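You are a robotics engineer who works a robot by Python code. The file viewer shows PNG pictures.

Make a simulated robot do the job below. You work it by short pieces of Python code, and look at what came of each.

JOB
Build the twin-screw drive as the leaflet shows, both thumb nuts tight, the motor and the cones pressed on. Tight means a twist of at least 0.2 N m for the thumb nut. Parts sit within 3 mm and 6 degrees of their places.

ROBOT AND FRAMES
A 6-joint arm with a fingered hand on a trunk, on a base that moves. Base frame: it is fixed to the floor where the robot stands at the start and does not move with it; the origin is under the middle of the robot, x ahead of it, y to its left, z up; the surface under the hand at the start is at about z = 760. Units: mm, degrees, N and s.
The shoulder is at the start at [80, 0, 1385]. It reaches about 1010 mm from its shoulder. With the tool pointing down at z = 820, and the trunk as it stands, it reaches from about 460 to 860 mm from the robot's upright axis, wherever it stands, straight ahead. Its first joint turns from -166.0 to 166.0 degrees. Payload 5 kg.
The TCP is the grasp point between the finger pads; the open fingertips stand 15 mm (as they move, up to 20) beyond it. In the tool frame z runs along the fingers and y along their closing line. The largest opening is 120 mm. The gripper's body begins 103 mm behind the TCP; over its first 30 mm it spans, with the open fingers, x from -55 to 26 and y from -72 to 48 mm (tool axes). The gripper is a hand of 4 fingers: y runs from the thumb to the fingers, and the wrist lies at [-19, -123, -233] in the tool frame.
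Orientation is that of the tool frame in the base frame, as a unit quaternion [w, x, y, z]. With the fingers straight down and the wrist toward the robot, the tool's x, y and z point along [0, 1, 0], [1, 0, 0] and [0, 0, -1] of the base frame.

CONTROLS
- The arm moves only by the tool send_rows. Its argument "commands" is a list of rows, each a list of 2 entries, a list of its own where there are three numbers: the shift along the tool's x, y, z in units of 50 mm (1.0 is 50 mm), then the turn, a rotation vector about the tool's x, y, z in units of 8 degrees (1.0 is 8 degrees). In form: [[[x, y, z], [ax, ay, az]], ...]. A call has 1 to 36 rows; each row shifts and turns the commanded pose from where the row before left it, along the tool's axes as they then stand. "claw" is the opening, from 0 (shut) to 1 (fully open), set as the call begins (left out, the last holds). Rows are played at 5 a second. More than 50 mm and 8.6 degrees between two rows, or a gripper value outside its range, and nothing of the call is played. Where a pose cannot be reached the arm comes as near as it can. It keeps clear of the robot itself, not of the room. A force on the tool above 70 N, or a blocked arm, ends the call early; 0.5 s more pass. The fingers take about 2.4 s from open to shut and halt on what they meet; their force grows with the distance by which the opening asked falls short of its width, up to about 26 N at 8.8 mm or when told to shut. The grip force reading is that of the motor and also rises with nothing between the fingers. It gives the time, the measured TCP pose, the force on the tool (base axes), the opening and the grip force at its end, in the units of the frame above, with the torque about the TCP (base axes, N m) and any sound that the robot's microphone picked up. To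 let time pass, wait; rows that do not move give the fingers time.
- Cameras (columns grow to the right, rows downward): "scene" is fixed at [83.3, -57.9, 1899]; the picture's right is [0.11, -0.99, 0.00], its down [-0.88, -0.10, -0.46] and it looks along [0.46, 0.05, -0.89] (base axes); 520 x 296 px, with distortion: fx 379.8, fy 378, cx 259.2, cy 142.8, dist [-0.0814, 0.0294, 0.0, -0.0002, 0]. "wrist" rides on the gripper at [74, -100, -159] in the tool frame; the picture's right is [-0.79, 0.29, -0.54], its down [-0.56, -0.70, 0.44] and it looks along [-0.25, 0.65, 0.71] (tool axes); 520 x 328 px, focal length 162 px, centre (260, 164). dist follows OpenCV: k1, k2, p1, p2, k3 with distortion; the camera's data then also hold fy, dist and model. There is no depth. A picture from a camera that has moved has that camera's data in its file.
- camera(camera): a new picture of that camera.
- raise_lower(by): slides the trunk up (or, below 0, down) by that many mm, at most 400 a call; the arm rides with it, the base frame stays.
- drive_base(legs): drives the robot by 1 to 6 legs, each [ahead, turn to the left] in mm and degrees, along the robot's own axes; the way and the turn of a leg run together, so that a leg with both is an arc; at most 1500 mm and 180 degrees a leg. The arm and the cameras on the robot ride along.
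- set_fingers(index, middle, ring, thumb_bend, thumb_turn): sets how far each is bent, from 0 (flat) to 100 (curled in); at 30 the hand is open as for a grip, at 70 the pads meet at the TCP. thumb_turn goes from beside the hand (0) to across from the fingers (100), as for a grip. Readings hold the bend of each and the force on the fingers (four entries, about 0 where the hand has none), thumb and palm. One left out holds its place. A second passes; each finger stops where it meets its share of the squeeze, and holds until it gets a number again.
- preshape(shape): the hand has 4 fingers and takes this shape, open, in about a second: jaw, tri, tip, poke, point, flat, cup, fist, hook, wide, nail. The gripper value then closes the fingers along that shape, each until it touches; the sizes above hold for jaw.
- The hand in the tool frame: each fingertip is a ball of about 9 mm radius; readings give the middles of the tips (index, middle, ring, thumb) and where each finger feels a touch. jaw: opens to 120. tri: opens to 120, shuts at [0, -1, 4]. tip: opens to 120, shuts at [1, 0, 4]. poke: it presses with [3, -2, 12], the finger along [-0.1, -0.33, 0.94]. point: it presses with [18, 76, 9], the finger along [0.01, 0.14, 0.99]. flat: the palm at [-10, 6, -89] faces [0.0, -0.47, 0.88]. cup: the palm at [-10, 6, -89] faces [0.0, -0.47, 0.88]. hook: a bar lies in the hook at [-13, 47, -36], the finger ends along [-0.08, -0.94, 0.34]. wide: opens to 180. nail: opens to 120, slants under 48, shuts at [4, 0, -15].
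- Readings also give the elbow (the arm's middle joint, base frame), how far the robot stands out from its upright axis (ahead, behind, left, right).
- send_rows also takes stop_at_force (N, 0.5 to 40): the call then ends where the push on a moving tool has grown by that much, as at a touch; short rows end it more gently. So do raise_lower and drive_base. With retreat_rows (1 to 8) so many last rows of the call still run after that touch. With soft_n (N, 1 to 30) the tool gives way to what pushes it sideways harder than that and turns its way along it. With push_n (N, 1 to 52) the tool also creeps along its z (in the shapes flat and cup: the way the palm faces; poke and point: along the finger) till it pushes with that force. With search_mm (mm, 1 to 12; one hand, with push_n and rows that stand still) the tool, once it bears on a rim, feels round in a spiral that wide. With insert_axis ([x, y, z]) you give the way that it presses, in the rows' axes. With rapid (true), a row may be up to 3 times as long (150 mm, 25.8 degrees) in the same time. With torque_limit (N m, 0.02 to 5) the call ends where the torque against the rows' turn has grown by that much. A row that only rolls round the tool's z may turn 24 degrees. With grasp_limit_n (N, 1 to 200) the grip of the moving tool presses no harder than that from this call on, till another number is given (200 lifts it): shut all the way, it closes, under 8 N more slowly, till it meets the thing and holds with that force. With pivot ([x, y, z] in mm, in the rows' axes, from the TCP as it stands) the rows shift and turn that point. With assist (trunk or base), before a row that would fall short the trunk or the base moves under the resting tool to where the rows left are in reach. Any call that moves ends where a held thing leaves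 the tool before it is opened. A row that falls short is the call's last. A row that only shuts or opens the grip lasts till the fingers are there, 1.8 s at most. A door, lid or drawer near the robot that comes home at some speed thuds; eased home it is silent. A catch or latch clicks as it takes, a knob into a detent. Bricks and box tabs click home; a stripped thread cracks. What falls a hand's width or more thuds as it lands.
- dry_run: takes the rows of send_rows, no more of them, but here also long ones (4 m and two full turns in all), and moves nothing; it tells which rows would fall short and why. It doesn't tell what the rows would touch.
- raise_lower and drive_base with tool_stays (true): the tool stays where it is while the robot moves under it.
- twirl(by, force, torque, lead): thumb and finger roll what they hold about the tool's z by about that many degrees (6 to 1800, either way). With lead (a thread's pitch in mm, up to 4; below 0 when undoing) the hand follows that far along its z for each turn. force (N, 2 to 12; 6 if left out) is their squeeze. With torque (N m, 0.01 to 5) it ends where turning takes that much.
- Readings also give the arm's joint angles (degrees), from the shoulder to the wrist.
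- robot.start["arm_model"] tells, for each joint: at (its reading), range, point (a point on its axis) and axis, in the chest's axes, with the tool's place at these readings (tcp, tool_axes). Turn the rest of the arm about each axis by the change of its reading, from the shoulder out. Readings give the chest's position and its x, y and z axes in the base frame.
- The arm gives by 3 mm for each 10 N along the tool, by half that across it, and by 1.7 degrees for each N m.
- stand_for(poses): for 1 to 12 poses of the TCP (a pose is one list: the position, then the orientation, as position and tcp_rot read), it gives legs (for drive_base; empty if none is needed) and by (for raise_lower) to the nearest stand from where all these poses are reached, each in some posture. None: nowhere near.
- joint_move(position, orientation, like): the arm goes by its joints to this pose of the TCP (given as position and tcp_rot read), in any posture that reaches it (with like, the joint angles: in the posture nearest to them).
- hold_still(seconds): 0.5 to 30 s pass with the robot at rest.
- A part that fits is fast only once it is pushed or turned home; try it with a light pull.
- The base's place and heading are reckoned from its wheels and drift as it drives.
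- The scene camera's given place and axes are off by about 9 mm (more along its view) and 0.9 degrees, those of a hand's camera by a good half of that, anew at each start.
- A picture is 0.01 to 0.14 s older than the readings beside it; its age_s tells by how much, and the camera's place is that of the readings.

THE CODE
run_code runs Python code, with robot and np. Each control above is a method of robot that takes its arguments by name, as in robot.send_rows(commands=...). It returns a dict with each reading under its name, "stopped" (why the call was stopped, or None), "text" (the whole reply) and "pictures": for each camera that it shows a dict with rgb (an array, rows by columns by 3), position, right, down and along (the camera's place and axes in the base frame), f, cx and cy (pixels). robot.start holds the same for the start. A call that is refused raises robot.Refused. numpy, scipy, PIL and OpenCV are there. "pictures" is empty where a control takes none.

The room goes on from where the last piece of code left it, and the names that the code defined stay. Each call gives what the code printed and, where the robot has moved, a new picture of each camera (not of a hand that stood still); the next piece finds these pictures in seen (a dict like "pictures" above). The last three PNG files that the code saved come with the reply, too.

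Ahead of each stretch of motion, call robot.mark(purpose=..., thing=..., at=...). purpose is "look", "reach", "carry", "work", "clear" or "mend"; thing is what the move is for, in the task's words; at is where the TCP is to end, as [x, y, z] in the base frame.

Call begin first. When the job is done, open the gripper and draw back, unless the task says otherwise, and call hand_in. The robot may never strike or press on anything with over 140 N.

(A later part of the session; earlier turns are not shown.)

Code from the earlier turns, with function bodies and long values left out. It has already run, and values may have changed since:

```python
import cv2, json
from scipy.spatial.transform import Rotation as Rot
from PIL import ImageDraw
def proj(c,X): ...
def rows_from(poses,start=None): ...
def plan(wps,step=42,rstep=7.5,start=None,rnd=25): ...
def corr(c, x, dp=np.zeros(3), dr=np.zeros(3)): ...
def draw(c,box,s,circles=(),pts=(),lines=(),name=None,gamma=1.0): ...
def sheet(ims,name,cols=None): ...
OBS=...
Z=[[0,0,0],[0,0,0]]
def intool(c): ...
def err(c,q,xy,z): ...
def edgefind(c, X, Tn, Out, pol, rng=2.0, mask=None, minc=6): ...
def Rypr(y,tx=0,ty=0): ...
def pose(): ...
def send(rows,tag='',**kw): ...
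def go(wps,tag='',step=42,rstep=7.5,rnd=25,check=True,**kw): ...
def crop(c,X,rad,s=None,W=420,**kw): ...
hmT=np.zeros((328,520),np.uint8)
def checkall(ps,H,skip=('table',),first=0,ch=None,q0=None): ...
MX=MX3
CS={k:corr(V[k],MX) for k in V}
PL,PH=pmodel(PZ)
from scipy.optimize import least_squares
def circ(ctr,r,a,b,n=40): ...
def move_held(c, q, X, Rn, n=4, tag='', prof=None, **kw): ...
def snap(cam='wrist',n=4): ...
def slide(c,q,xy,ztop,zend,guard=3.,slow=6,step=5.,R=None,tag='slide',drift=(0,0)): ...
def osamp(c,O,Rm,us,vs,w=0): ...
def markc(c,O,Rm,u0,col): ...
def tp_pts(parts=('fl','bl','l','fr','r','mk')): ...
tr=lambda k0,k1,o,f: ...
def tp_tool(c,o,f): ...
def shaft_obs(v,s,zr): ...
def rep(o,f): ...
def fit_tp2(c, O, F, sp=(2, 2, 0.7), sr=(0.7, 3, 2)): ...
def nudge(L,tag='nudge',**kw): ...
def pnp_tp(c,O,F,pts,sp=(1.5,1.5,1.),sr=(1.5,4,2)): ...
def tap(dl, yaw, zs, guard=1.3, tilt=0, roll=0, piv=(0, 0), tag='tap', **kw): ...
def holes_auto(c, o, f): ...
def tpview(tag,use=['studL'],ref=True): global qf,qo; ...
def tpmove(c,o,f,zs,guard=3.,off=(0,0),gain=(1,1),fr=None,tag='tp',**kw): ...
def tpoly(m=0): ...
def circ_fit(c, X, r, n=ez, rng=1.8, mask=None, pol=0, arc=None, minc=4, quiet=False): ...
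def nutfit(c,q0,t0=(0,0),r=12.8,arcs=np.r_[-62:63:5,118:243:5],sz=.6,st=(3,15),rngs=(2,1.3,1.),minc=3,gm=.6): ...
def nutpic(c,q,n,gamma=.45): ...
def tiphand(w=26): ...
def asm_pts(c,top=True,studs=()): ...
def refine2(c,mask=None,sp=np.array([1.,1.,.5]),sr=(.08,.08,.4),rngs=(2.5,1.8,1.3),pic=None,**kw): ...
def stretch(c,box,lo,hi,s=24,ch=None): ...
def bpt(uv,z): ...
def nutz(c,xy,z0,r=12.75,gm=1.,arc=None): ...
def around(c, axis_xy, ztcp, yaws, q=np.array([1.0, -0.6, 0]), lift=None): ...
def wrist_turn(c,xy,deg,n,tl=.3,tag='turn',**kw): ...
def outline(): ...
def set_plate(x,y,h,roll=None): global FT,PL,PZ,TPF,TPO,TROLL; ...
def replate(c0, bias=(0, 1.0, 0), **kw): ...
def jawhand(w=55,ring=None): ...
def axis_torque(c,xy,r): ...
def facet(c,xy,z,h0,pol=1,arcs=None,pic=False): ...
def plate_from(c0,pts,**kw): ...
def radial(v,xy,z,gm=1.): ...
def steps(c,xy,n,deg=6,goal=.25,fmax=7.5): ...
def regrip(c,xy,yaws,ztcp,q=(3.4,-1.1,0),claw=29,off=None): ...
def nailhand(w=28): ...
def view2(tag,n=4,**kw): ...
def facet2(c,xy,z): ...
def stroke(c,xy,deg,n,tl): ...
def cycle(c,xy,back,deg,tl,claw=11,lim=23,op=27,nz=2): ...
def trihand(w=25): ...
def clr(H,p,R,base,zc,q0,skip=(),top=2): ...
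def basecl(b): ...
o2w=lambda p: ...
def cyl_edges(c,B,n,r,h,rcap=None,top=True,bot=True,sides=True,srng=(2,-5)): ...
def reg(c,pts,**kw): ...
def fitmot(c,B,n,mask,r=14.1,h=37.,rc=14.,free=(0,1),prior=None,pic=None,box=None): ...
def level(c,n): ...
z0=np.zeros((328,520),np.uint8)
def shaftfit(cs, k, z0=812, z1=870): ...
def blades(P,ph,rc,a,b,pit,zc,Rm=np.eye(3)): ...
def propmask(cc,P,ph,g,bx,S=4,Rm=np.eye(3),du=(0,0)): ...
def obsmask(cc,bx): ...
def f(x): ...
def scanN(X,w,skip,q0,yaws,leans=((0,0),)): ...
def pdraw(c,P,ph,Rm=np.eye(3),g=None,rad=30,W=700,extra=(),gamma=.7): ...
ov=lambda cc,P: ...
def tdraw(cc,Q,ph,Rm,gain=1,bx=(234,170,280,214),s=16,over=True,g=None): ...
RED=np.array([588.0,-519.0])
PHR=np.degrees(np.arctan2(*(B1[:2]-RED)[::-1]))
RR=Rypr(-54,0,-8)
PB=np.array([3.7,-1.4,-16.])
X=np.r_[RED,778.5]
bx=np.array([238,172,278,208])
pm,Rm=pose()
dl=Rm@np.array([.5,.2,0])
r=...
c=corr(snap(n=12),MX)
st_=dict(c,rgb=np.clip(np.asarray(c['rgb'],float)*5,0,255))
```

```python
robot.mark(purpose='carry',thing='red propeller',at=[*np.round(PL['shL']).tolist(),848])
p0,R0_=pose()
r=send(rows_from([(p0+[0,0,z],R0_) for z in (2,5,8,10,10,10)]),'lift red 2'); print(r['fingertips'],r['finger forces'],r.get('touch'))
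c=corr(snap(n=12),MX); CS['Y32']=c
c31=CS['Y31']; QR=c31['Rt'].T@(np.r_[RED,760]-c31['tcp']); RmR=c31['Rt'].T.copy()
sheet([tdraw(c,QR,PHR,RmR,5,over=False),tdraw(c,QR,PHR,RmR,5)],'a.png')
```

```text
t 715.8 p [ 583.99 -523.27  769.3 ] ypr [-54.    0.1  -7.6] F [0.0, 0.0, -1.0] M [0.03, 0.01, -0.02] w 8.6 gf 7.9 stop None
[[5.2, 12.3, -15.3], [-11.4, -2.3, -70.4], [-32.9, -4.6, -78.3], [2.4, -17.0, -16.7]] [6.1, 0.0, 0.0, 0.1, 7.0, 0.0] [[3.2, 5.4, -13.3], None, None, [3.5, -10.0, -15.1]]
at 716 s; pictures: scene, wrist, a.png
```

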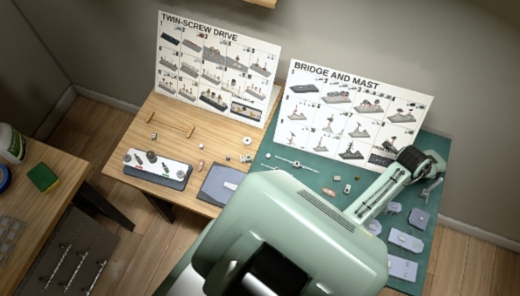

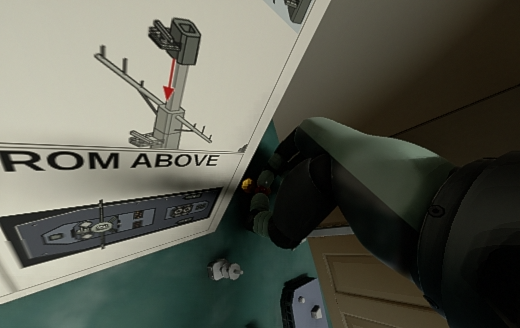

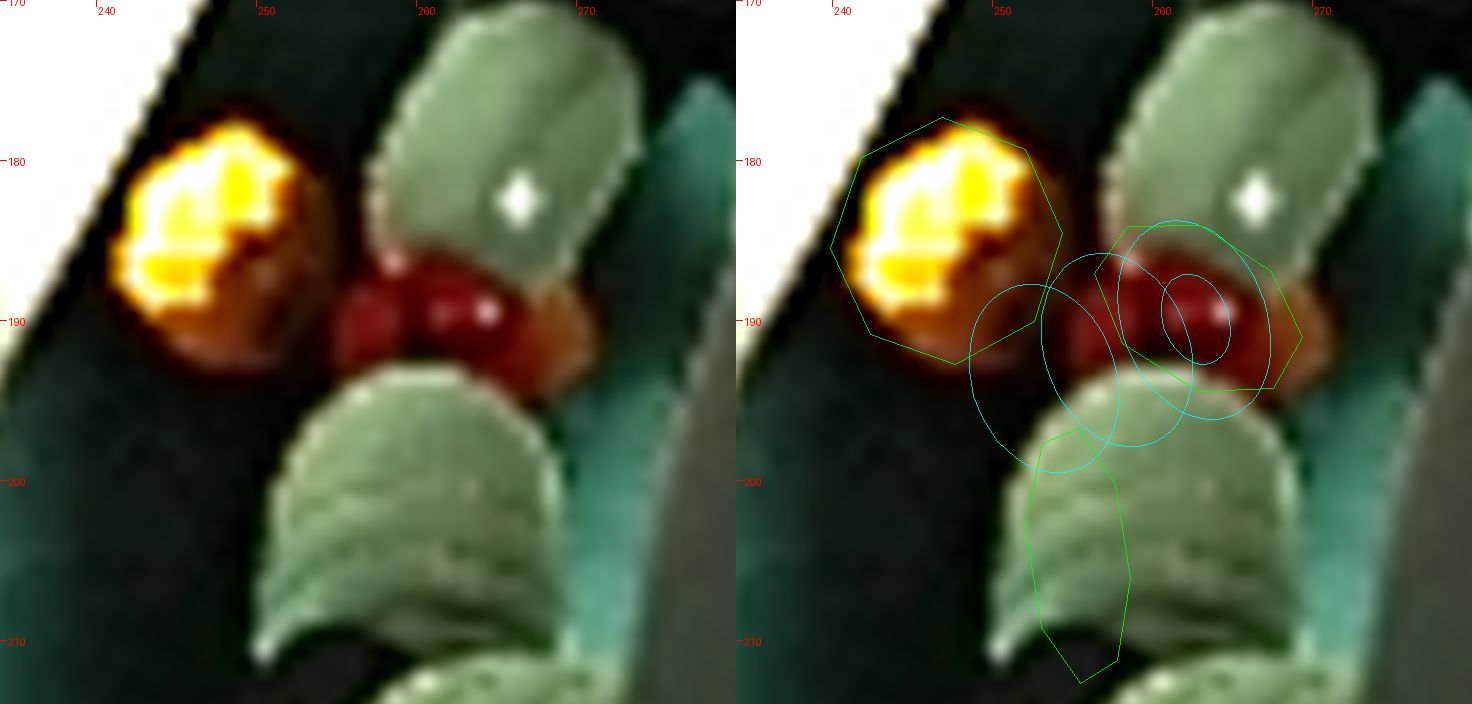

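```python
p1,R1_=pose()
r=send(rows_from([(p1+[-.05*z,-.05*z,z],R1_) for z in (3,8,14,20,25,28,28,28)]),'lift red 3'); print(r['fingertips'],r['finger forces'],r.get('touch'))
c=corr(snap(n=12),MX); CS['Y33']=c
sheet([tdraw(CS['Y32'],QR,PHR,RmR,5),tdraw(c,QR,PHR,RmR,4)],'a.png')
```

```text
t 717.5 p [ 582.12 -526.53  799.7 ] ypr [-54.    0.1  -7.6] F [0.4, 0.7, -0.6] M [0.01, 0.01, -0.03] w 8.6 gf 8.2 stop None
[[5.2, 12.3, -15.3], [-11.4, -2.3, -70.4], [-32.9, -4.6, -78.3], [2.4, -17.0, -16.7]] [6.1, 0.1, 0.0, 0.1, 7.0, 0.0] [[4.0, 4.9, -13.1], None, None, [3.6, -9.9, -15.7]]
at 718 s; pictures: scene, wrist, a.png
```

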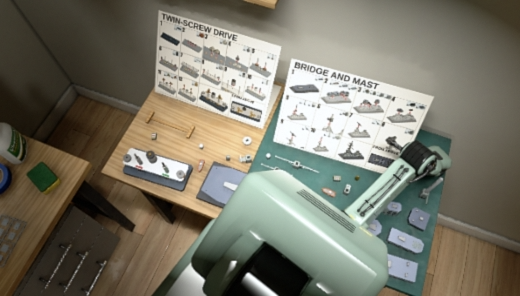

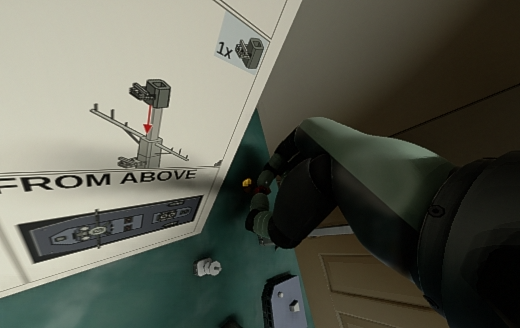

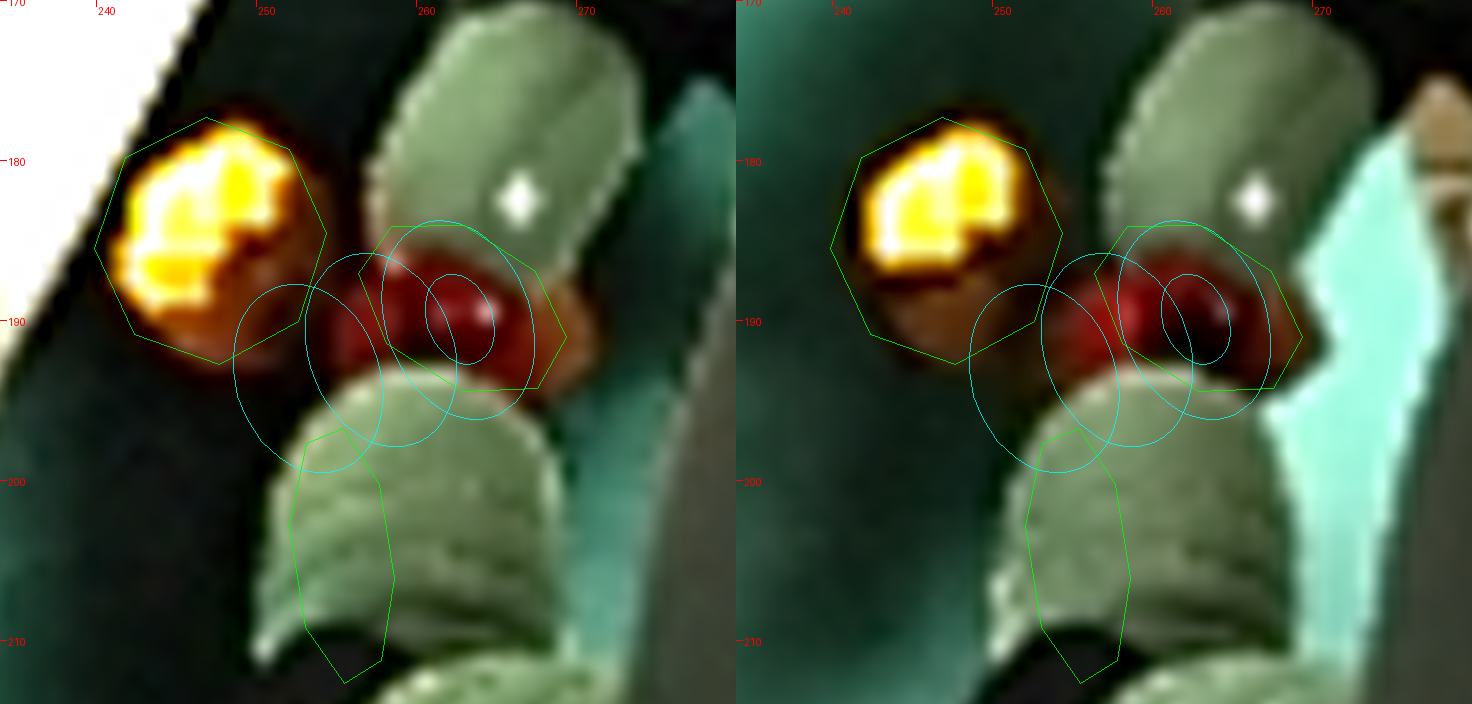

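```python
OBS.pop('red',None); p0,R0_=pose()
Hp_=np.r_[nailhand(12),[np.r_[QR+RmR@[17*np.cos(a),17*np.sin(a),6],9] for a in np.arange(8)*np.pi/4]]
RPl=Rypr(30,0,-3); hov=np.r_[PL['shL'],885]-RPl@QR
wps=[(p0+[0,0,60],R0_),([582,-512,915],R0_),([565,-390,930],Rypr(-48,0,-7)),([590,-180,920],Rypr(-25,0,-6)),([595,80,915],Rypr(3,0,-4)),([545,295,915],RPl),(hov+[5,-9,10],RPl),(hov,RPl)]
ps=plan(wps,step=40,rnd=25); m,e=checkall(ps,Hp_,skip=('table',))
if m>5 and e<1:
    r=go(wps,'carry red',step=40,rnd=25); print(r['fingertips'],r['finger forces'],r.get('touch'))
    c=view2('Y34',n=12)
    sheet([tdraw(c,QR,PHR,RmR,1.5,over=False),tdraw(c,QR,PHR,RmR,1.5)],'a.png')
    draw(c,(190,150,290,240),10,gamma=.8,name='b.png',circles=[(np.r_[PL['shL'],874.4],3),(np.r_[PL['shL'],845.6],6.7)])
    print(err(c,QR,PL['shL'],874.4))
```

```text
ik 0.0 j6 107 n 27 mast:21 mast:23 mast:36 leaf2:43 leaf2:51 leaf2:63 leaf2:72 leaf2:74 leaf2:75 leaf2:77 leaf2:79 leaf2:82 leaf2:88 leaf2:94 leaf2:101 leaf2:109 deck:119 brack:118 brack:119 deck:119 sh2:103 sh2:73 sh2:51 sh2:43 sh1:34 sh1:17 sh1:11
t 723.4 p [516.59 358.68 885.2 ] ypr [30.  -0.  -3.1] F [-0.6, 1.2, -0.5] M [0.02, -0.02, -0.01] w 8.7 gf 7.9 stop None
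[[5.5, 10.9, -14.7], [-11.4, -2.3, -70.4], [-32.9, -4.6, -78.3], [2.4, -17.0, -16.7]] [6.4, 0.0, 0.1, 0.2, 7.1, 0.0] [[3.8, 5.4, -11.6], None, None, [3.7, -10.7, -14.6]]
refine2 [-0.71  0.62  1.01  0.    0.02  0.02] 147 med px 0.14 sd [0.22 0.25 0.36]
[  3.86615754  -0.97383231 -10.79455605]
at 723 s; pictures: scene, wrist, a.png, b.png
```

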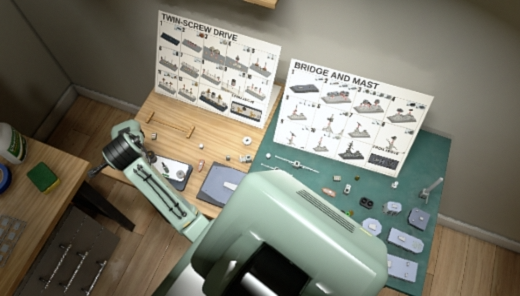

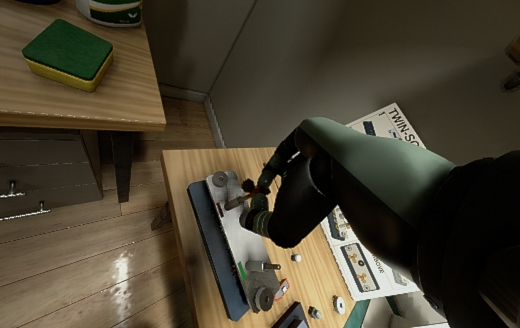

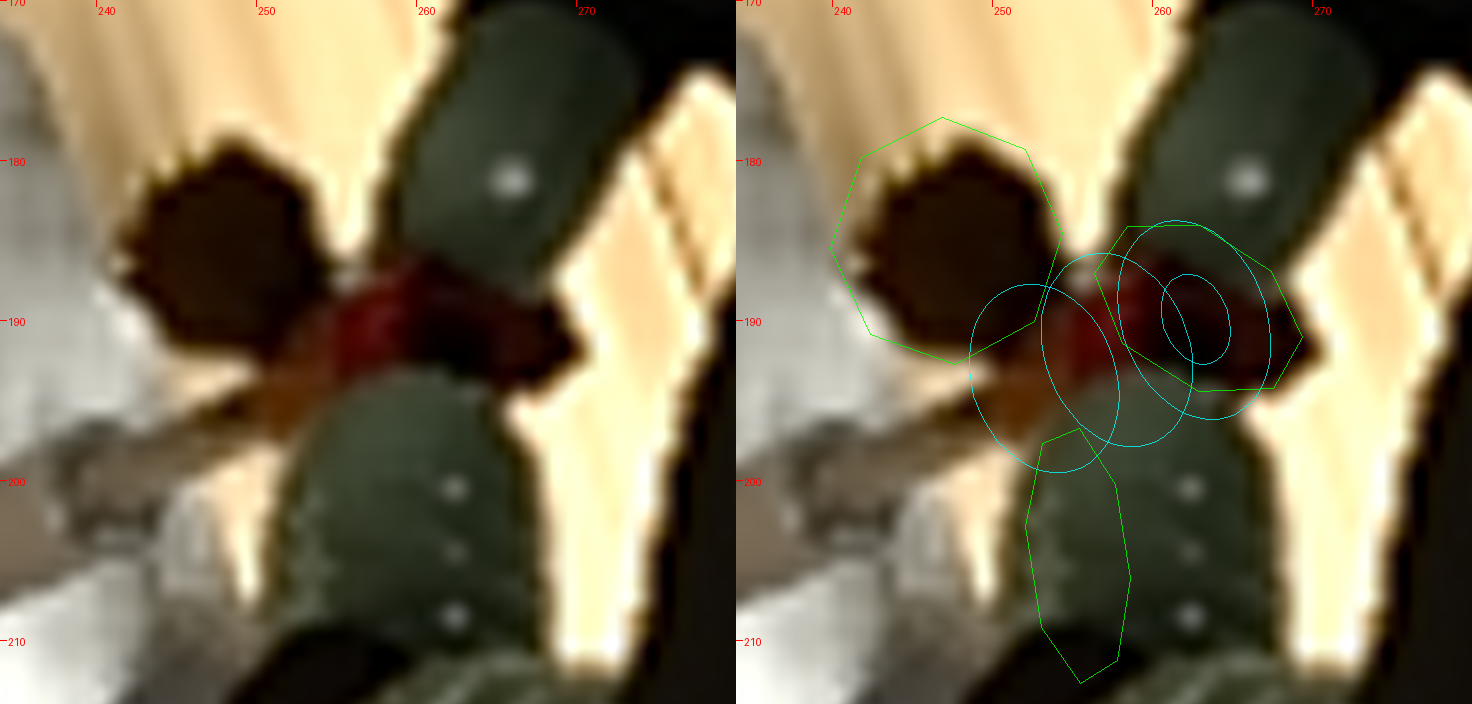

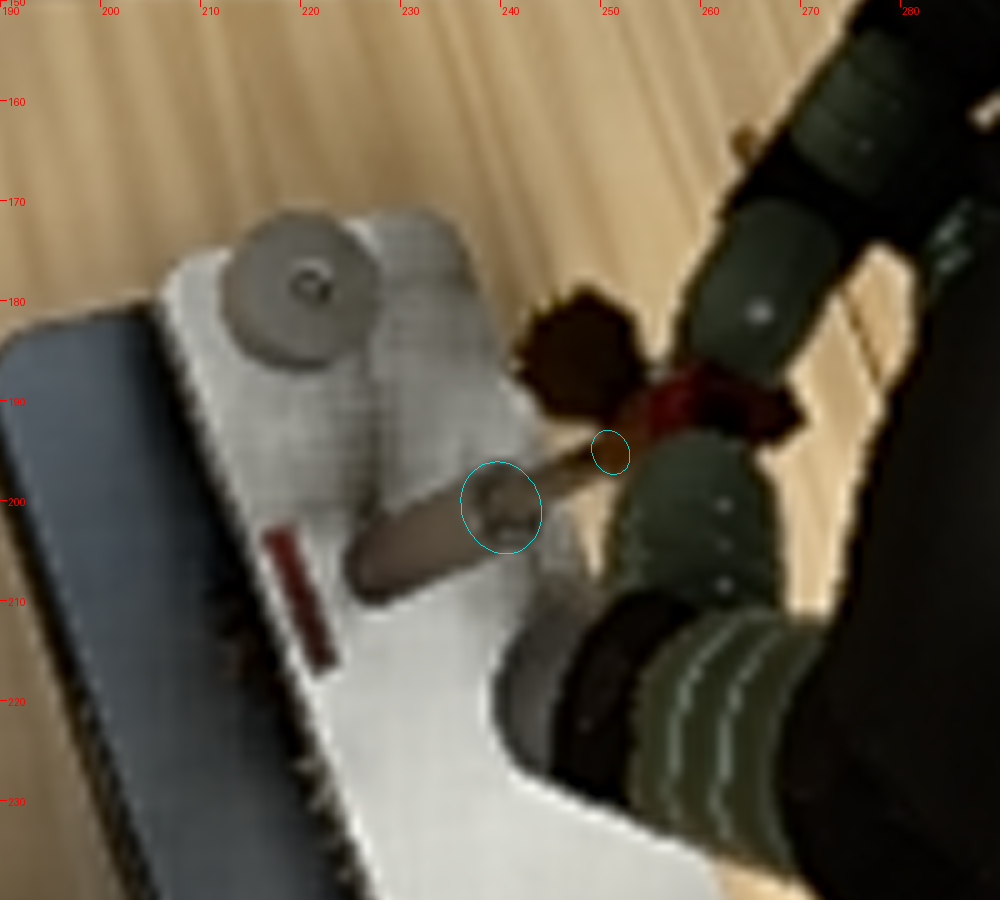

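```python
def prop_edges(cc,Q,ph,Rm,g):
    # outline points of blades and hub that lie on the silhouette
    n=Rm[:,2]; rh,Hh=g[:2]; X=[];T=[];O=[];K=[]; Bs=blades(Q,ph,*g[2:],Rm)
    hulls=[cv2.convexHull(proj(cc,B).astype(np.float32)) for B in Bs]+[cv2.convexHull(proj(cc,np.r_[circ(Q,rh,Rm[:,0],Rm[:,1]),circ(Q+Hh*n,rh,Rm[:,0],Rm[:,1])]).astype(np.float32))]
    for i,B in enumerate(Bs):
        for j in range(8):
            a,b=B[j],B[(j+1)%8]; t=(b-a)/np.linalg.norm(b-a)
            for s_ in (.2,.5,.8):
                p=a+s_*(b-a); o=p-B.mean(0); o-=t*(o@t); X.append(p); T.append(t); O.append(o/np.linalg.norm(o)); K.append(i)
    x,t,o,k=cyl_edges(cc,Q,n,rh,Hh,srng=(1,0)); X+=list(x); T+=list(t); O+=list(o); K+=[3]*len(x)
    X,T,O,K=map(np.array,(X,T,O,K)); u=proj(cc,X)
    keep=np.array([all(cv2.pointPolygonTest(h,(float(a),float(b)),True)<-1.2 for i,h in enumerate(hulls) if i!=k) for (a,b),k in zip(u,K)])
    return X,T,O,K,keep
def chroma(cc):
    g=np.asarray(cc['rgb'],float); return dict(cc,rgb=np.repeat(np.clip(128+1.5*(g[...,0]-g[...,2])*0+g.mean(2)-128,0,255)[...,None],3,2))
# blade size from the bright early views
VS=[CS[k_] for k_ in ('X2','X3','U','P','O','X')]
x=np.r_[596.3,-515.7,52.6,7.5,18,14.6,9.3,9.,-26,4.2,np.zeros(12)]
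for rng in (1.6,1.2,1.):
    D=[]
    for i,cc in enumerate(VS):
        X,T,O,K,keep=prop_edges(cc,np.r_[x[:2],760],x[2],np.eye(3),x[3:10]); cs_=dict(cc,cx=cc['cx']+x[10+2*i],cy=cc['cy']+x[11+2*i])
        u,nn,ok=edgefind(cs_,X,T,O,0,rng=rng,mask=z0,minc=8); D.append((u,nn,ok&keep,len(X)))
    def f(y):
        E=[]
        for i,cc in enumerate(VS):
            X=prop_edges(cc,np.r_[y[:2],760],y[2],np.eye(3),y[3:10])[0]; u,nn,ok,n_=D[i]; m=min(len(X),n_,72)
            e=((proj(cc,X[:m])+y[10+2*i:12+2*i]-u[:m])*nn[:m]).sum(1)[ok[:m]]/.35; E.append(np.sign(e)*np.sqrt(np.log1p(e*e)))
        return np.r_[np.concatenate(E),y[10:]/.7,(y[3]-7.5)/.01,(y[4]-18)/.01,(y[9]-4.6)/.3]
    s_=least_squares(f,x); x=s_.x; print(x.round(2),len(s_.fun))
GP=x[3:10].copy()
sheet([crop(dict(cc,cx=cc['cx']+x[10+2*i],cy=cc['cy']+x[11+2*i]),np.r_[x[:2],768],26,W=500,gamma=.6,lines=[np.r_[B,B[:1]] for B in blades(np.r_[x[:2],760],x[2],*GP[2:])],circles=[(np.r_[x[:2],760+GP[1]],GP[0]),(np.r_[x[:2],760],GP[0])]) for i,cc in enumerate(VS)],'a.png',3)
```

```text
[ 596.61 -516.     54.73    7.5    18.     14.81    8.8     8.68  -24.4
    4.52    0.07    0.44   -0.29    0.47    0.1    -0.48   -0.2    -0.02
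   -0.14   -0.05   -0.04    0.01] 294
[ 596.68 -516.07   54.95    7.5    18.     14.8     8.83    8.69  -25.61
    4.53    0.11    0.48   -0.26    0.51    0.08   -0.46   -0.22   -0.02
   -0.18   -0.06    0.05    0.04] 309
[ 596.66 -516.06   54.93    7.5    18.     14.84    8.78    8.71  -25.68
    4.54    0.09    0.46   -0.27    0.51    0.11   -0.46   -0.24   -0.05
   -0.18   -0.06    0.03    0.05] 303
at 723 s; pictures: a.png
```

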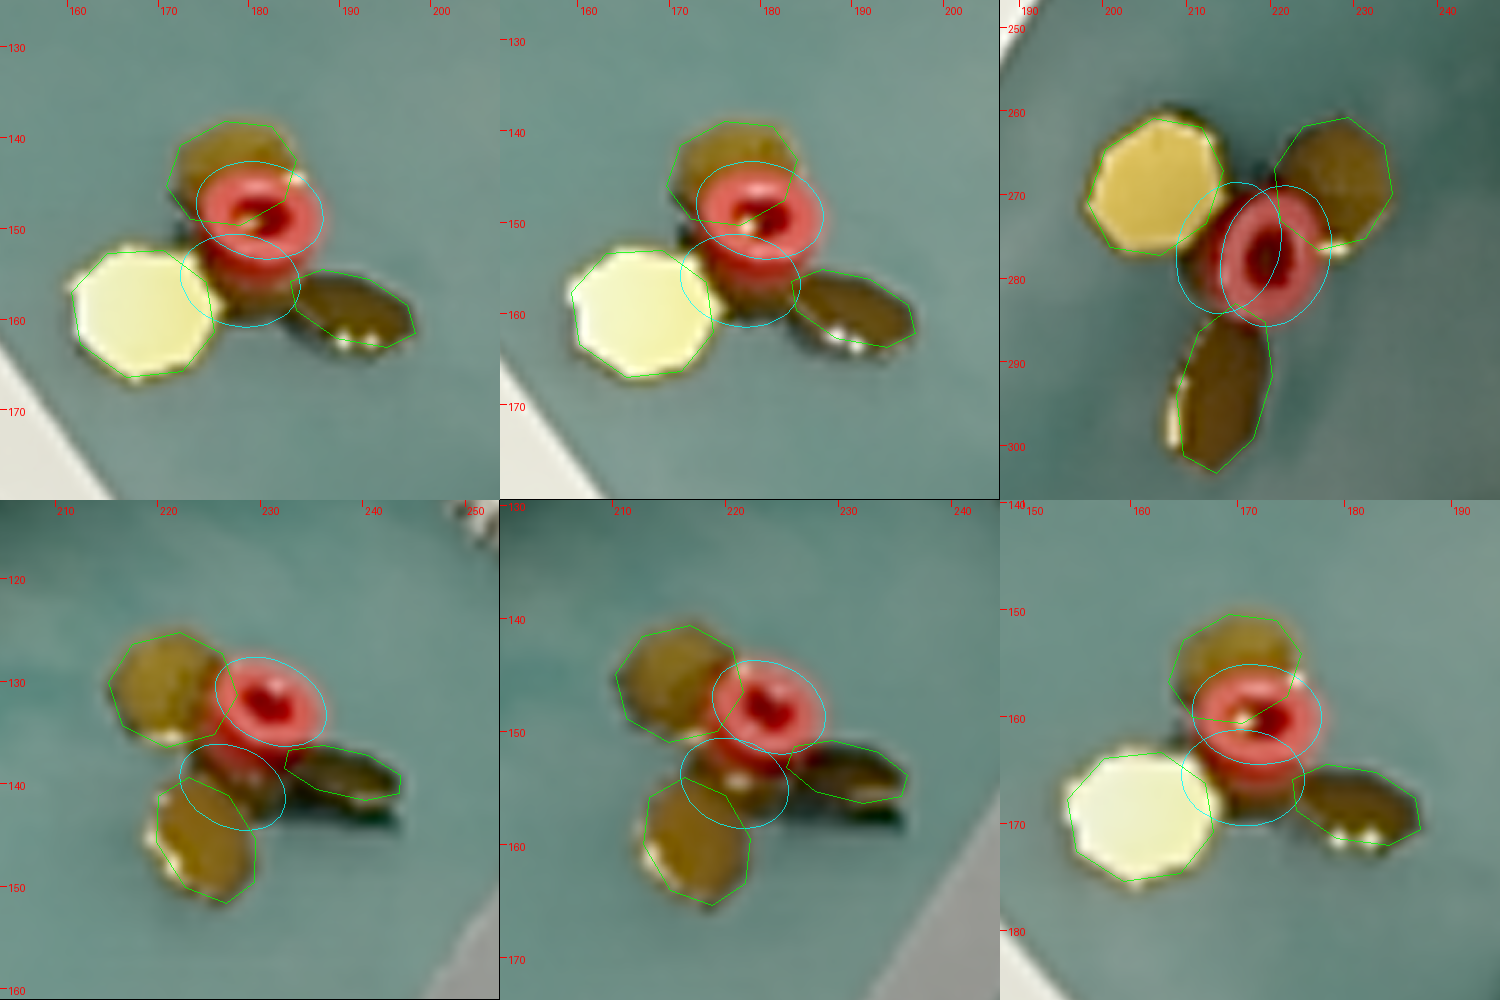

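```python
def fingermask(cc,grow=1.):
    m=np.zeros((328,520),np.uint8); ct=intool(cc)
    for t,ext in ((cc['tips'][0],[(0,12,-8),(0,20,-14)]),(cc['tips'][3],[(0,-12,-4),(0,-24,-8),(0,-4,7),(4,3,9)])):
        for e,rr in [((0,0,0),9)]+[(e,9 if e[2]<0 else 4) for e in ext]:
            X=np.array(t)+e; u=proj(ct,X); rp=rr*ct['f']/((X-ct['position'])@ct['along'])*1.05+grow
            cv2.circle(m,(int(round(u[0]-.5)),int(round(u[1]-.5))),int(round(rp)),1,-1)
    return m
def propfit(cc,Q0,ph,Rm0,mid,mask,g=None,extra=(),zmid=14.5,rngs=(2,1.4,1.1),sp=(3,3,1.),sr=8,gain=1.5):
    g=GP if g is None else g; ct=intool(cc); x=np.zeros(7); C0=Q0+Rm0[:,2]*zmid
    def geo(x):
        Rm=Rot.from_rotvec(np.radians(x[3:6])).as_matrix()@Rm0; return C0+x[:3]-Rm[:,2]*zmid,Rm
    for rng in rngs:
        Q,Rm=geo(x); X,T,O,K,keep=prop_edges(ct,Q,ph,Rm,g); u,nn,ok=edgefind(ct,X,T,O,1,rng=rng,mask=mask,minc=12); ok&=keep; Xl=(X-Q)@Rm
        def f(y):
            Q,Rm=geo(y); e=(((proj(ct,Q+Xl@Rm.T)-u)*nn).sum(1)[ok]+y[6])/.35; n=Rm[:,2]; v=np.array(mid)-Q; off=v-n*(v@n)
            ex_=[(proj(ct,Q+Rm@np.array(p))-np.array(uv))/sd for p,uv,sd in extra]
            return np.r_[np.sign(e)*np.sqrt(np.log1p(e*e)),off[:2]/[.8,.4],(v@n-zmid)/sp[2],y[3:6]/sr,y[6]/.3,np.ravel(ex_)]
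        s=least_squares(f,x); x=s.x
    Q,Rm=geo(x); Cv=np.linalg.inv(s.jac.T@s.jac); J=np.stack([(geo(x+.01*e)[0]-Q)/.01 for e in np.eye(7)],1)
    print('Q',Q.round(2),'sd',np.sqrt(np.diag(J@Cv@J.T)).round(2),'N',Rm[:,2].round(3),'x',x.round(1),'n',[int((ok&(K==k)).sum()) for k in range(4)])
    I=tdraw(cc,Q,ph,Rm,gain,g=g); d=ImageDraw.Draw(I)
    for p_ in u[ok]: xx,yy=(p_-[234,170])*16; d.ellipse([xx-2,yy-2,xx+2,yy+2],fill=(255,0,255))
    return Q,Rm,I
mk_=fingermask(c); cv2.fillPoly(mk_,[np.array([(236,197),(248,193),(250,197),(236,203)])],1)
Q1,R1,I1=propfit(c,QR,PHR,RmR,(3.7,-2.5,-13.6),mk_,zmid=15.5)
Q2,R2_,I2=propfit(c,QR,PHR,RmR,(3.7,-2.5,-13.6),mk_,zmid=15.5,extra=[((0,0,17.6),(262.8,190.8),.5)])
sheet([I1,I2],'a.png')
for Q,Rm in ((Q1,R1),(Q2,R2_)): print(err(c,Q,PL['shL'],874.4),(c['Rt']@Rm[:,2]).round(3))
```

```text
Q [ 4.71 -1.36  1.38] sd [0.32 0.58 0.83] N [-0.115 -0.075 -0.991] x [-2.  -0.8  1.  -4.3 -1.1  0.7 -0. ] n [19, 0, 6, 0]
Q [ 4.65 -1.56  1.11] sd [0.3  0.49 0.67] N [-0.095 -0.049 -0.994] x [-1.7 -0.6  0.6 -2.8 -2.2  1.  -0.1] n [19, 0, 6, 1]
[ 2.36025802  0.80229204 -9.96357137] [-0.034 -0.092  0.995]
[  2.50914216   0.9441962  -10.23840553] [-0.022 -0.061  0.998]
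at 723 s; pictures: a.png
```

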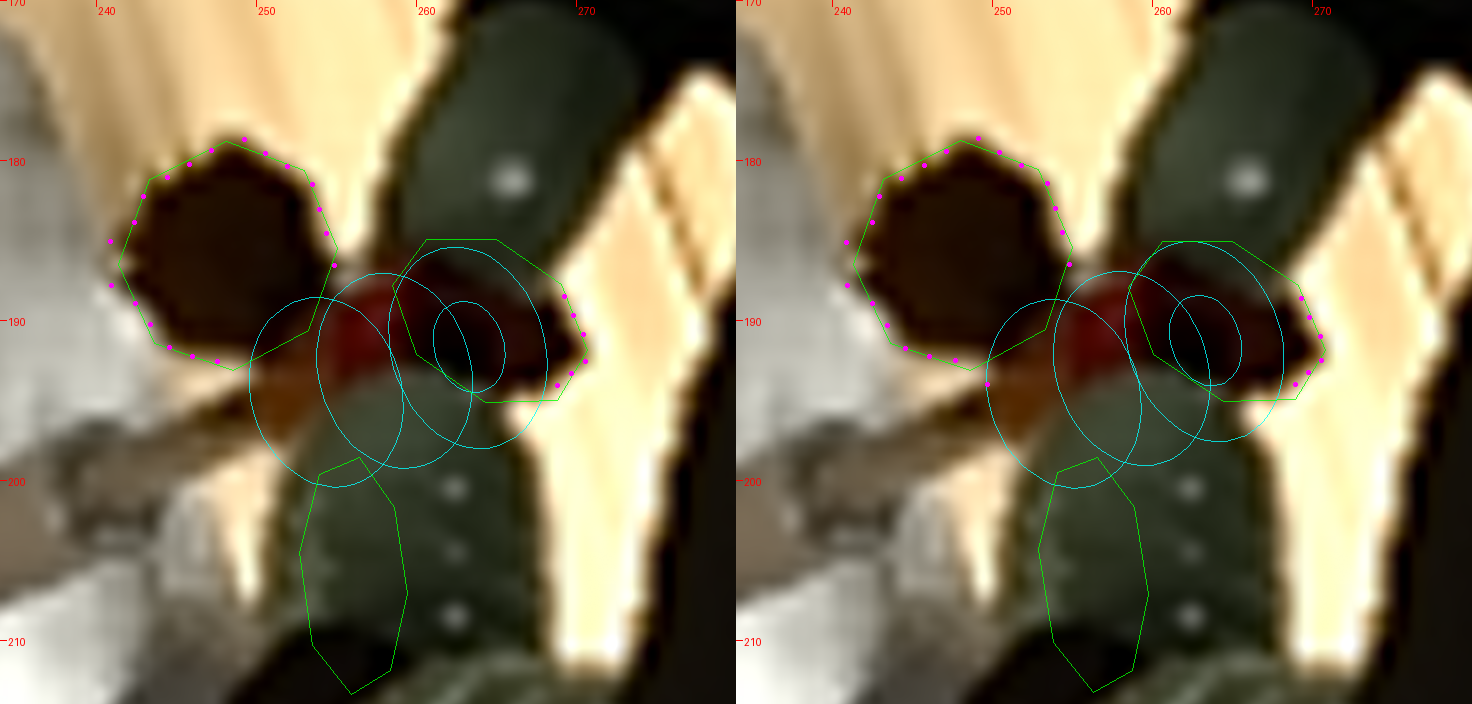

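```python
QR=.5*(Q1+Q2); RmR=Rot.from_matrix([R1,R2_]).mean().as_matrix()
Rn=level(c,RmR[:,2])
r=move_held(c,QR,np.r_[PL['shL'],879],Rn,tag='level red',prof=[(.4,.25),(.8,.65),(1,1)]); print(r['fingertips'],r['finger forces'],r.get('touch'))
c=view2('Y35',n=12)
mk_=fingermask(c); cv2.fillPoly(mk_,[np.array([(236,196),(248,192),(250,198),(236,204)])],1)
Q1,R1,I1=propfit(c,QR,PHR,RmR,(3.7,-2.5,-13.6),mk_,zmid=15.2,extra=[((0,0,17.6),(262.8,190.8),.8)])
sheet([tdraw(c,QR,PHR,RmR,1.5,over=False),I1],'a.png'); print(err(c,Q1,PL['shL'],874.4),err(c,QR,PL['shL'],874.4),(c['Rt']@R1[:,2]).round(3))
shaftfit([(CS[t],hmT) for t in ('Y21','Y22','Y23')],'shL',z0=852,z1=872)
```

```text
tilt 4.69 [-4.4   1.62  0.  ]
t 724.4 p [517.93 360.25 879.9 ] ypr [29.8  3.6 -5.8] F [-0.4, -0.2, -0.9] M [0.0, 0.0, 0.01] w 8.7 gf 8.1 stop None
[[5.5, 10.9, -14.7], [-11.4, -2.3, -70.4], [-32.9, -4.6, -78.3], [2.4, -17.0, -16.7]] [6.5, 0.0, 0.1, 0.0, 7.1, 0.1] [[3.6, 5.5, -12.4], None, None, [4.1, -10.1, -15.0]]
refine2 [-0.97  0.21  0.65  0.01  0.    0.03] 144 med px 0.16 sd [0.21 0.24 0.35]
Q [ 4.91 -1.66  1.05] sd [0.31 0.53 0.73] N [-0.101 -0.051 -0.994] x [ 0.3 -0.  -0.2  0.6 -0.2 -0.1  0.1] n [18, 0, 6, 2]
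[ 0.72783669 -0.1760871  -4.52457164] [ 0.44042766 -0.05323391 -4.34220676] [0.009 0.007 1.   ]
shL [-0.12  0.09 -1.08 -0.13 -0.2 ] 64 sd [0.38 0.37 0.39 0.27 0.07]
at 724 s; pictures: scene, wrist, a.png
```

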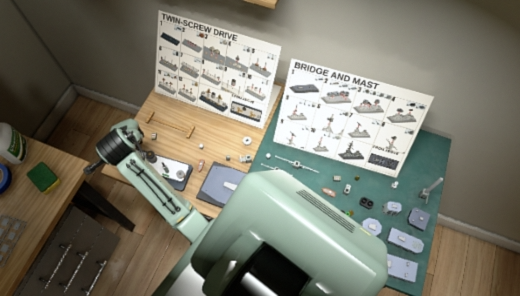

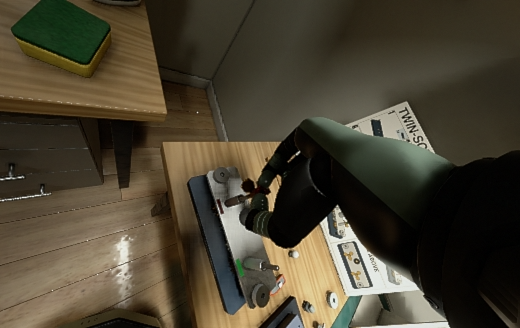

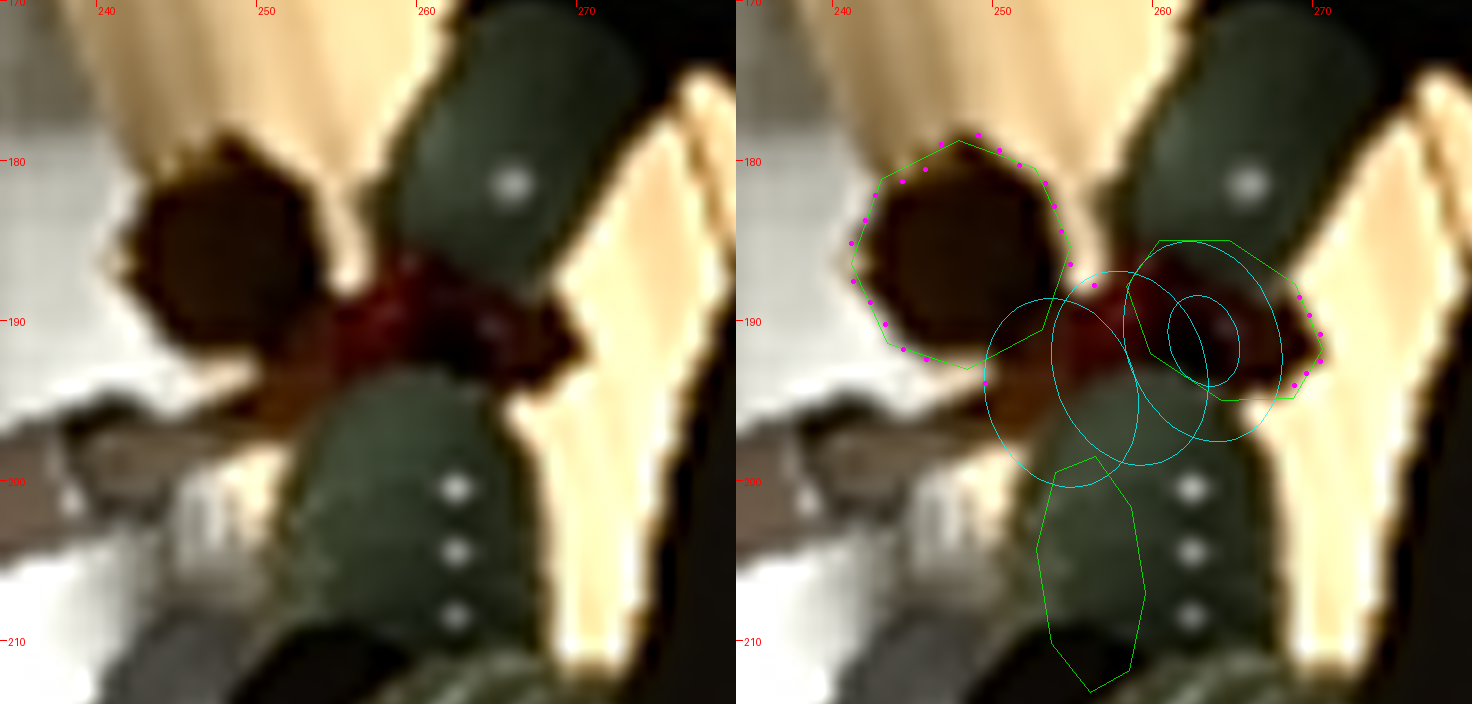

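```python
QR=.5*(QR+Q1); TL=np.array(PL['shL'])+[-.6,-.1]
r=slide(c,QR,TL,874.4,845,guard=2.5,slow=5,step=5,tag='red on')
c=view2('Y36',n=12); print(err(c,QR,PL['shL'],845.6),'raw z',(pose()[0]+pose()[1]@QR)[2])
sheet([tdraw(c,QR,PHR,RmR,1.5,over=False),tdraw(c,QR,PHR,RmR,1.5)],'a.png')
```

```text
offset [-0.02 -0.21 -4.43]
t 726.9 p [521.11 359.68 850.4 ] ypr [29.9  3.5 -5.8] F [-0.5, 0.3, 0.5] M [0.03, 0.01, 0.01] w 8.3 gf 7.8 stop stopped in row 9: the force on the tool changed by as much as was asked; the commanded pose now lies on the row's line, as far along as the tool got
[[2.1, 5.1, -11.8], None, None, [4.0, -10.3, -14.7]] [5.8, 0.0, 0.0, 0.1, 7.6, 0.0]
refine2 [-1.31  1.47 -0.11  0.03 -0.01  0.07] 136 med px 0.15 sd [0.18 0.22 0.31]
[-0.7152431  -0.6569076  -2.89657707] raw z 848.8530927480255
at 727 s; pictures: scene, wrist, a.png
```

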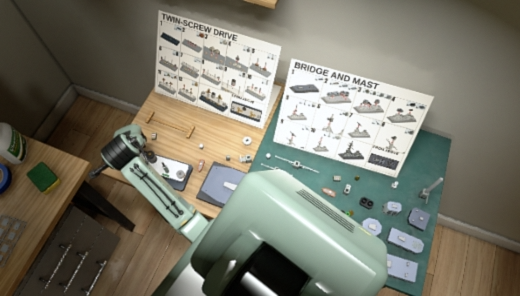

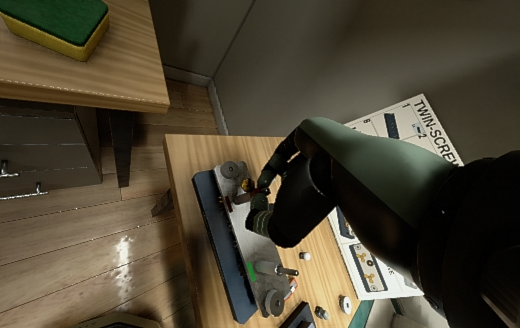

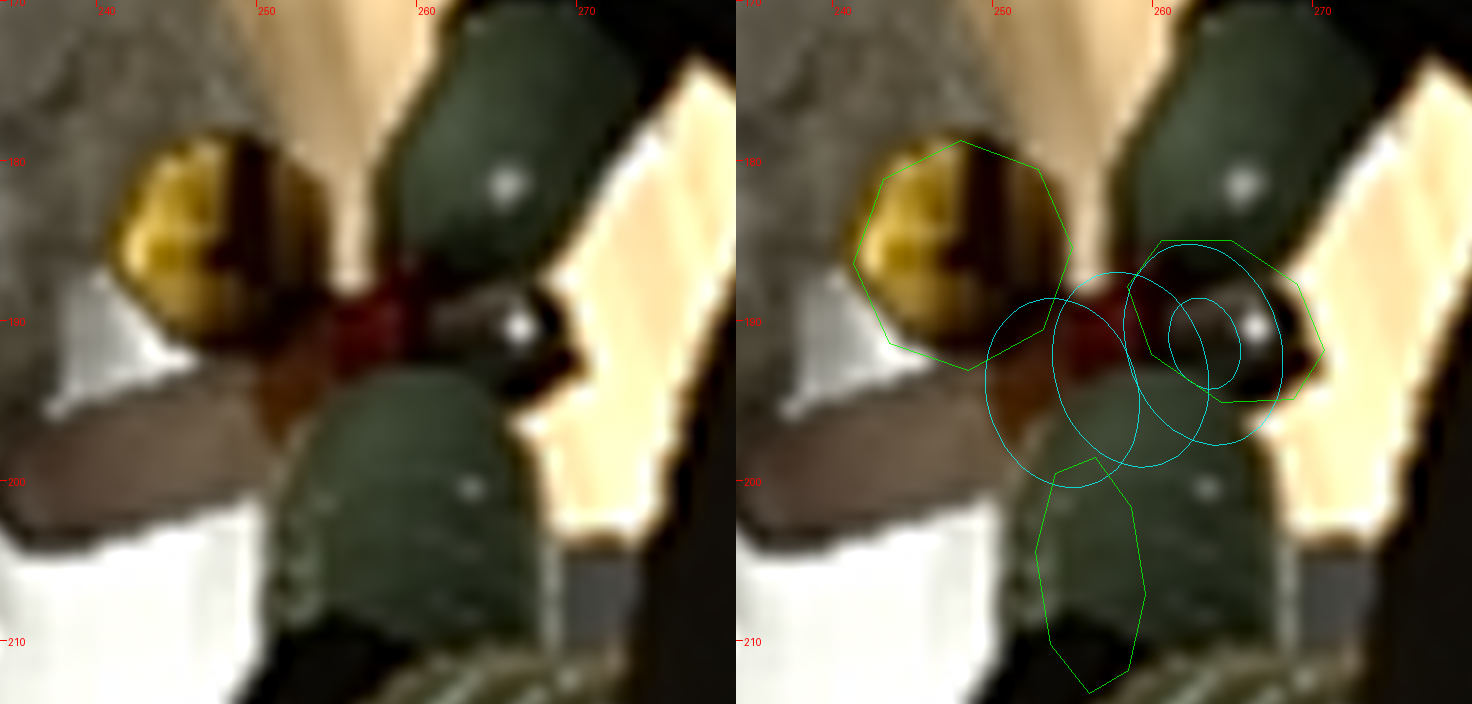

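```python
pm,Rm=pose()
r=send(rows_from([(pm+[-.4,-.3,-z],Rm) for z in (1.5,3,4.2,5.2,5.2)]),'seat red',stop_at_force=3.5); print(r['finger forces'],r.get('touch'))
c=view2('Y37',n=12); print(err(c,QR,PL['shL'],845.6),'raw z',(pose()[0]+pose()[1]@QR)[2])
sheet([tdraw(c,QR,PHR,RmR,1.5,over=False),tdraw(c,QR,PHR,RmR,1.5)],'a.png')
```

```text
t 728.1 p [518.53 360.24 849.  ] ypr [29.9  3.5 -5.8] F [0.5, 1.0, 1.3] M [-0.01, 0.03, 0.02] w 8.4 gf 8.0 stop stopped in row 3: the force on the tool changed by as much as was asked; the commanded pose now lies on the row's line, as far along as the tool got
[6.2, 0.0, 0.1, 0.0, 8.0, 0.1] [[2.7, 4.5, -11.2], None, None, [4.0, -9.7, -15.0]]
refine2 [-0.57  0.12  0.72  0.   -0.    0.08] 131 med px 0.13 sd [0.18 0.22 0.31]
[-0.17004726 -0.19855804 -2.50960377] raw z 847.4530927480255
at 728 s; pictures: scene, wrist, a.png
```

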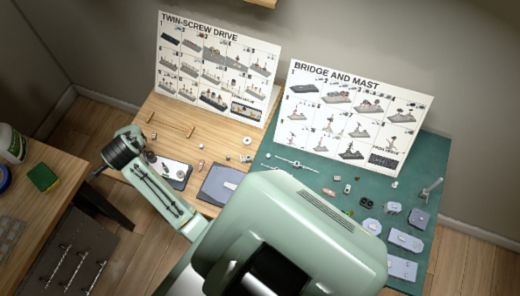

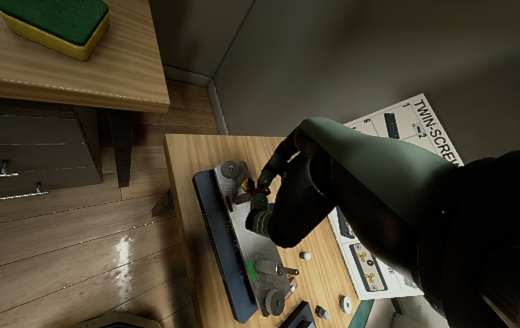

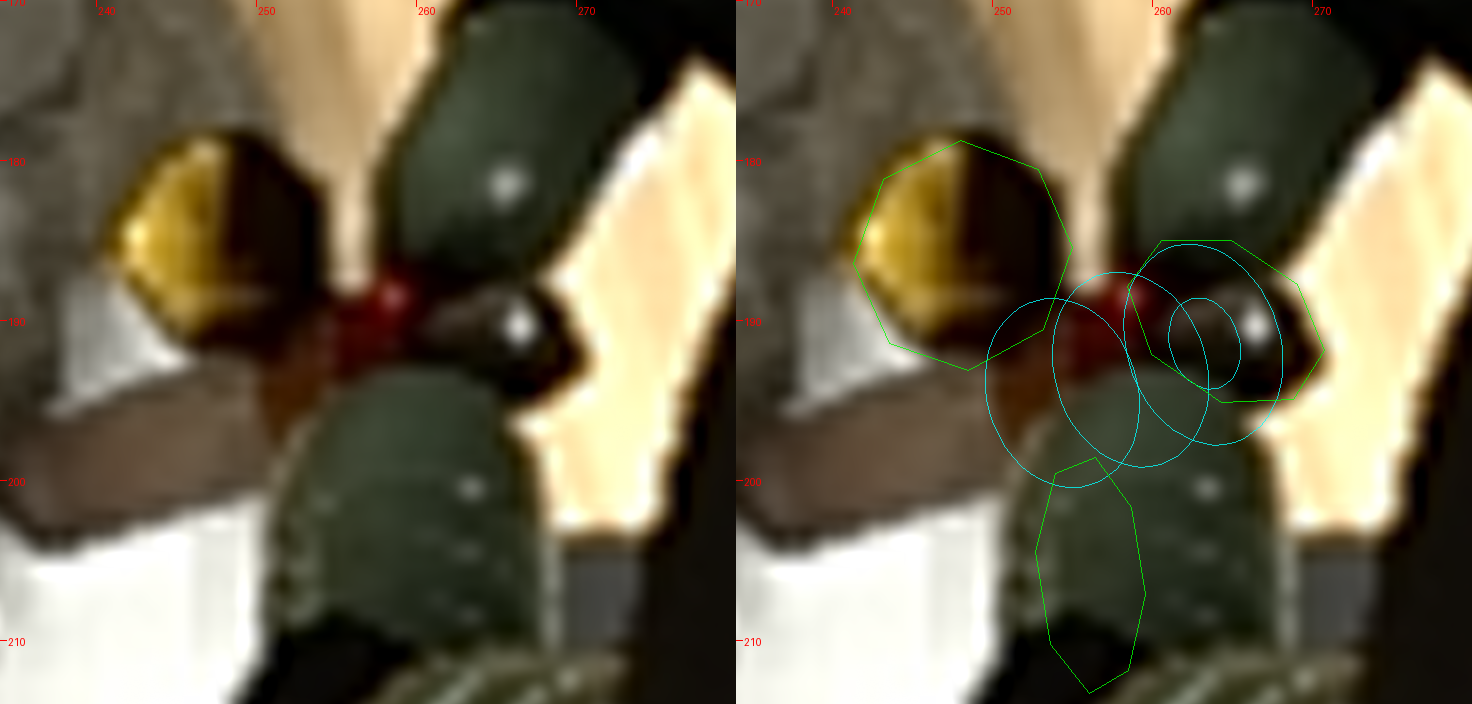

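```python
GG=GP.copy(); VS=[CS[k_] for k_ in ('V1','V4','W0')]; bestf=None
for pit in (25.7,-25.7):
  GG[5]=pit
  for ph in (60,75):
    x=np.r_[429.4,-295,ph,np.zeros(6)]
    for rng in (3,2,1.2):
        D=[]
        for i,cc in enumerate(VS):
            X,T,O,K,keep=prop_edges(cc,np.r_[x[:2],760],x[2],np.eye(3),GG); u,nn,ok=edgefind(dict(cc,cx=cc['cx']+x[3+2*i],cy=cc['cy']+x[4+2*i]),X,T,O,0,rng=rng,mask=z0,minc=6); D.append((u,nn,ok&keep))
        def f(y):
            E=[]
            for i,cc in enumerate(VS):
                X=prop_edges(cc,np.r_[y[:2],760],y[2],np.eye(3),GG)[0]; u,nn,ok=D[i]
                e=((proj(cc,X[:72])+y[3+2*i:5+2*i]-u[:72])*nn[:72]).sum(1)[ok[:72]]/.35; E.append(np.sign(e)*np.sqrt(np.log1p(e*e)))
            return np.r_[np.concatenate(E),y[3:]/.7]
        s_=least_squares(f,x); x=s_.x
    sc=s_.cost/len(s_.fun)-.003*len(s_.fun); print(pit,x.round(1),len(s_.fun),round(s_.cost,1))
    if bestf is None or sc<bestf[0]: bestf=(sc,x,pit)
_,x,pit=bestf; GG[5]=pit; GRN=x[:2].copy(); PHG=x[2]
sheet([crop(dict(cc,cx=cc['cx']+x[3+2*i],cy=cc['cy']+x[4+2*i]),np.r_[x[:2],768],26,W=500,gamma=.6,lines=[np.r_[B,B[:1]] for B in blades(np.r_[x[:2],760],x[2],*GG[2:])],circles=[(np.r_[x[:2],760+GG[1]],GG[0]),(np.r_[x[:2],760],GG[0])]) for i,cc in enumerate(VS)],'a.png',3)
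```

```text
25.7 [ 431.  -294.5   60.4    1.     0.1    0.3   -1.6   -0.4    0.8] 138 53.4
25.7 [ 431.  -294.4   60.3    1.     0.1    0.3   -1.6   -0.4    0.8] 133 47.0
-25.7 [ 429.  -294.1   53.3   -0.3    0.1    0.9   -0.1    0.7   -0.4] 75 34.1
-25.7 [ 429.5 -295.    70.1    0.6    0.5   -0.6   -0.8   -0.7    0.3] 88 39.7
at 728 s; pictures: a.png
```

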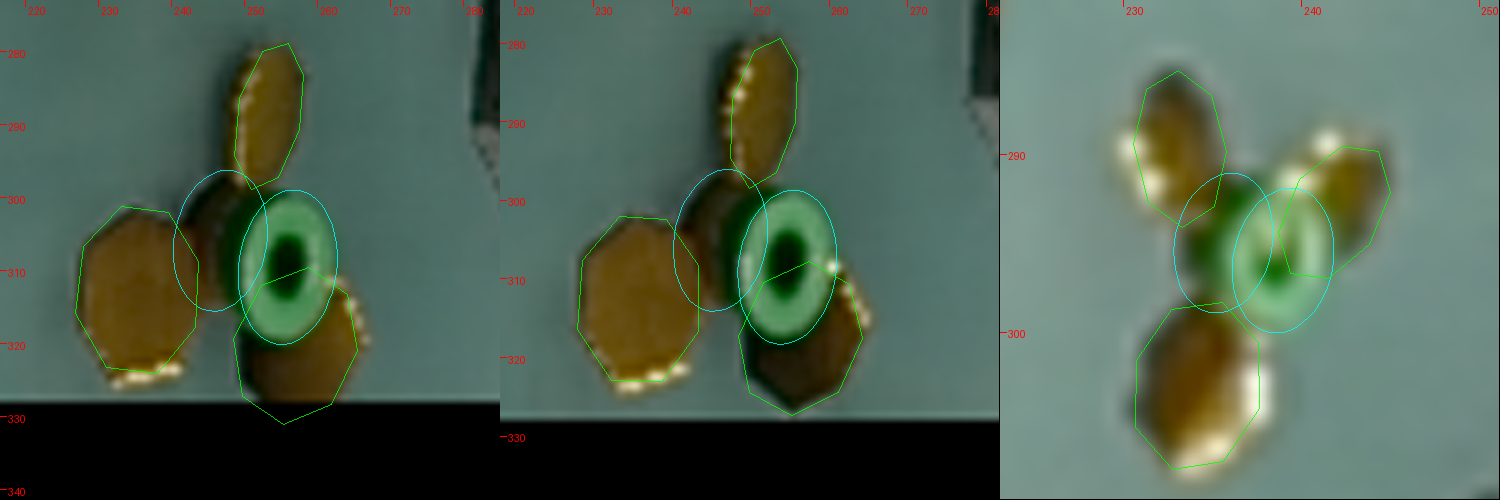

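```python
GRN=np.array([430.2,-294.3])
s=CS['S_V19']; P=np.array([392,-365,780.])
sheet([crop(s,P,60,W=500,gamma=.8)]+[crop(CS[k_],P,60,W=500,gamma=.7) for k_ in ('W0','A','N','V1','V4')],'a.png',3)
```

```text
at 728 s; pictures: a.png
```

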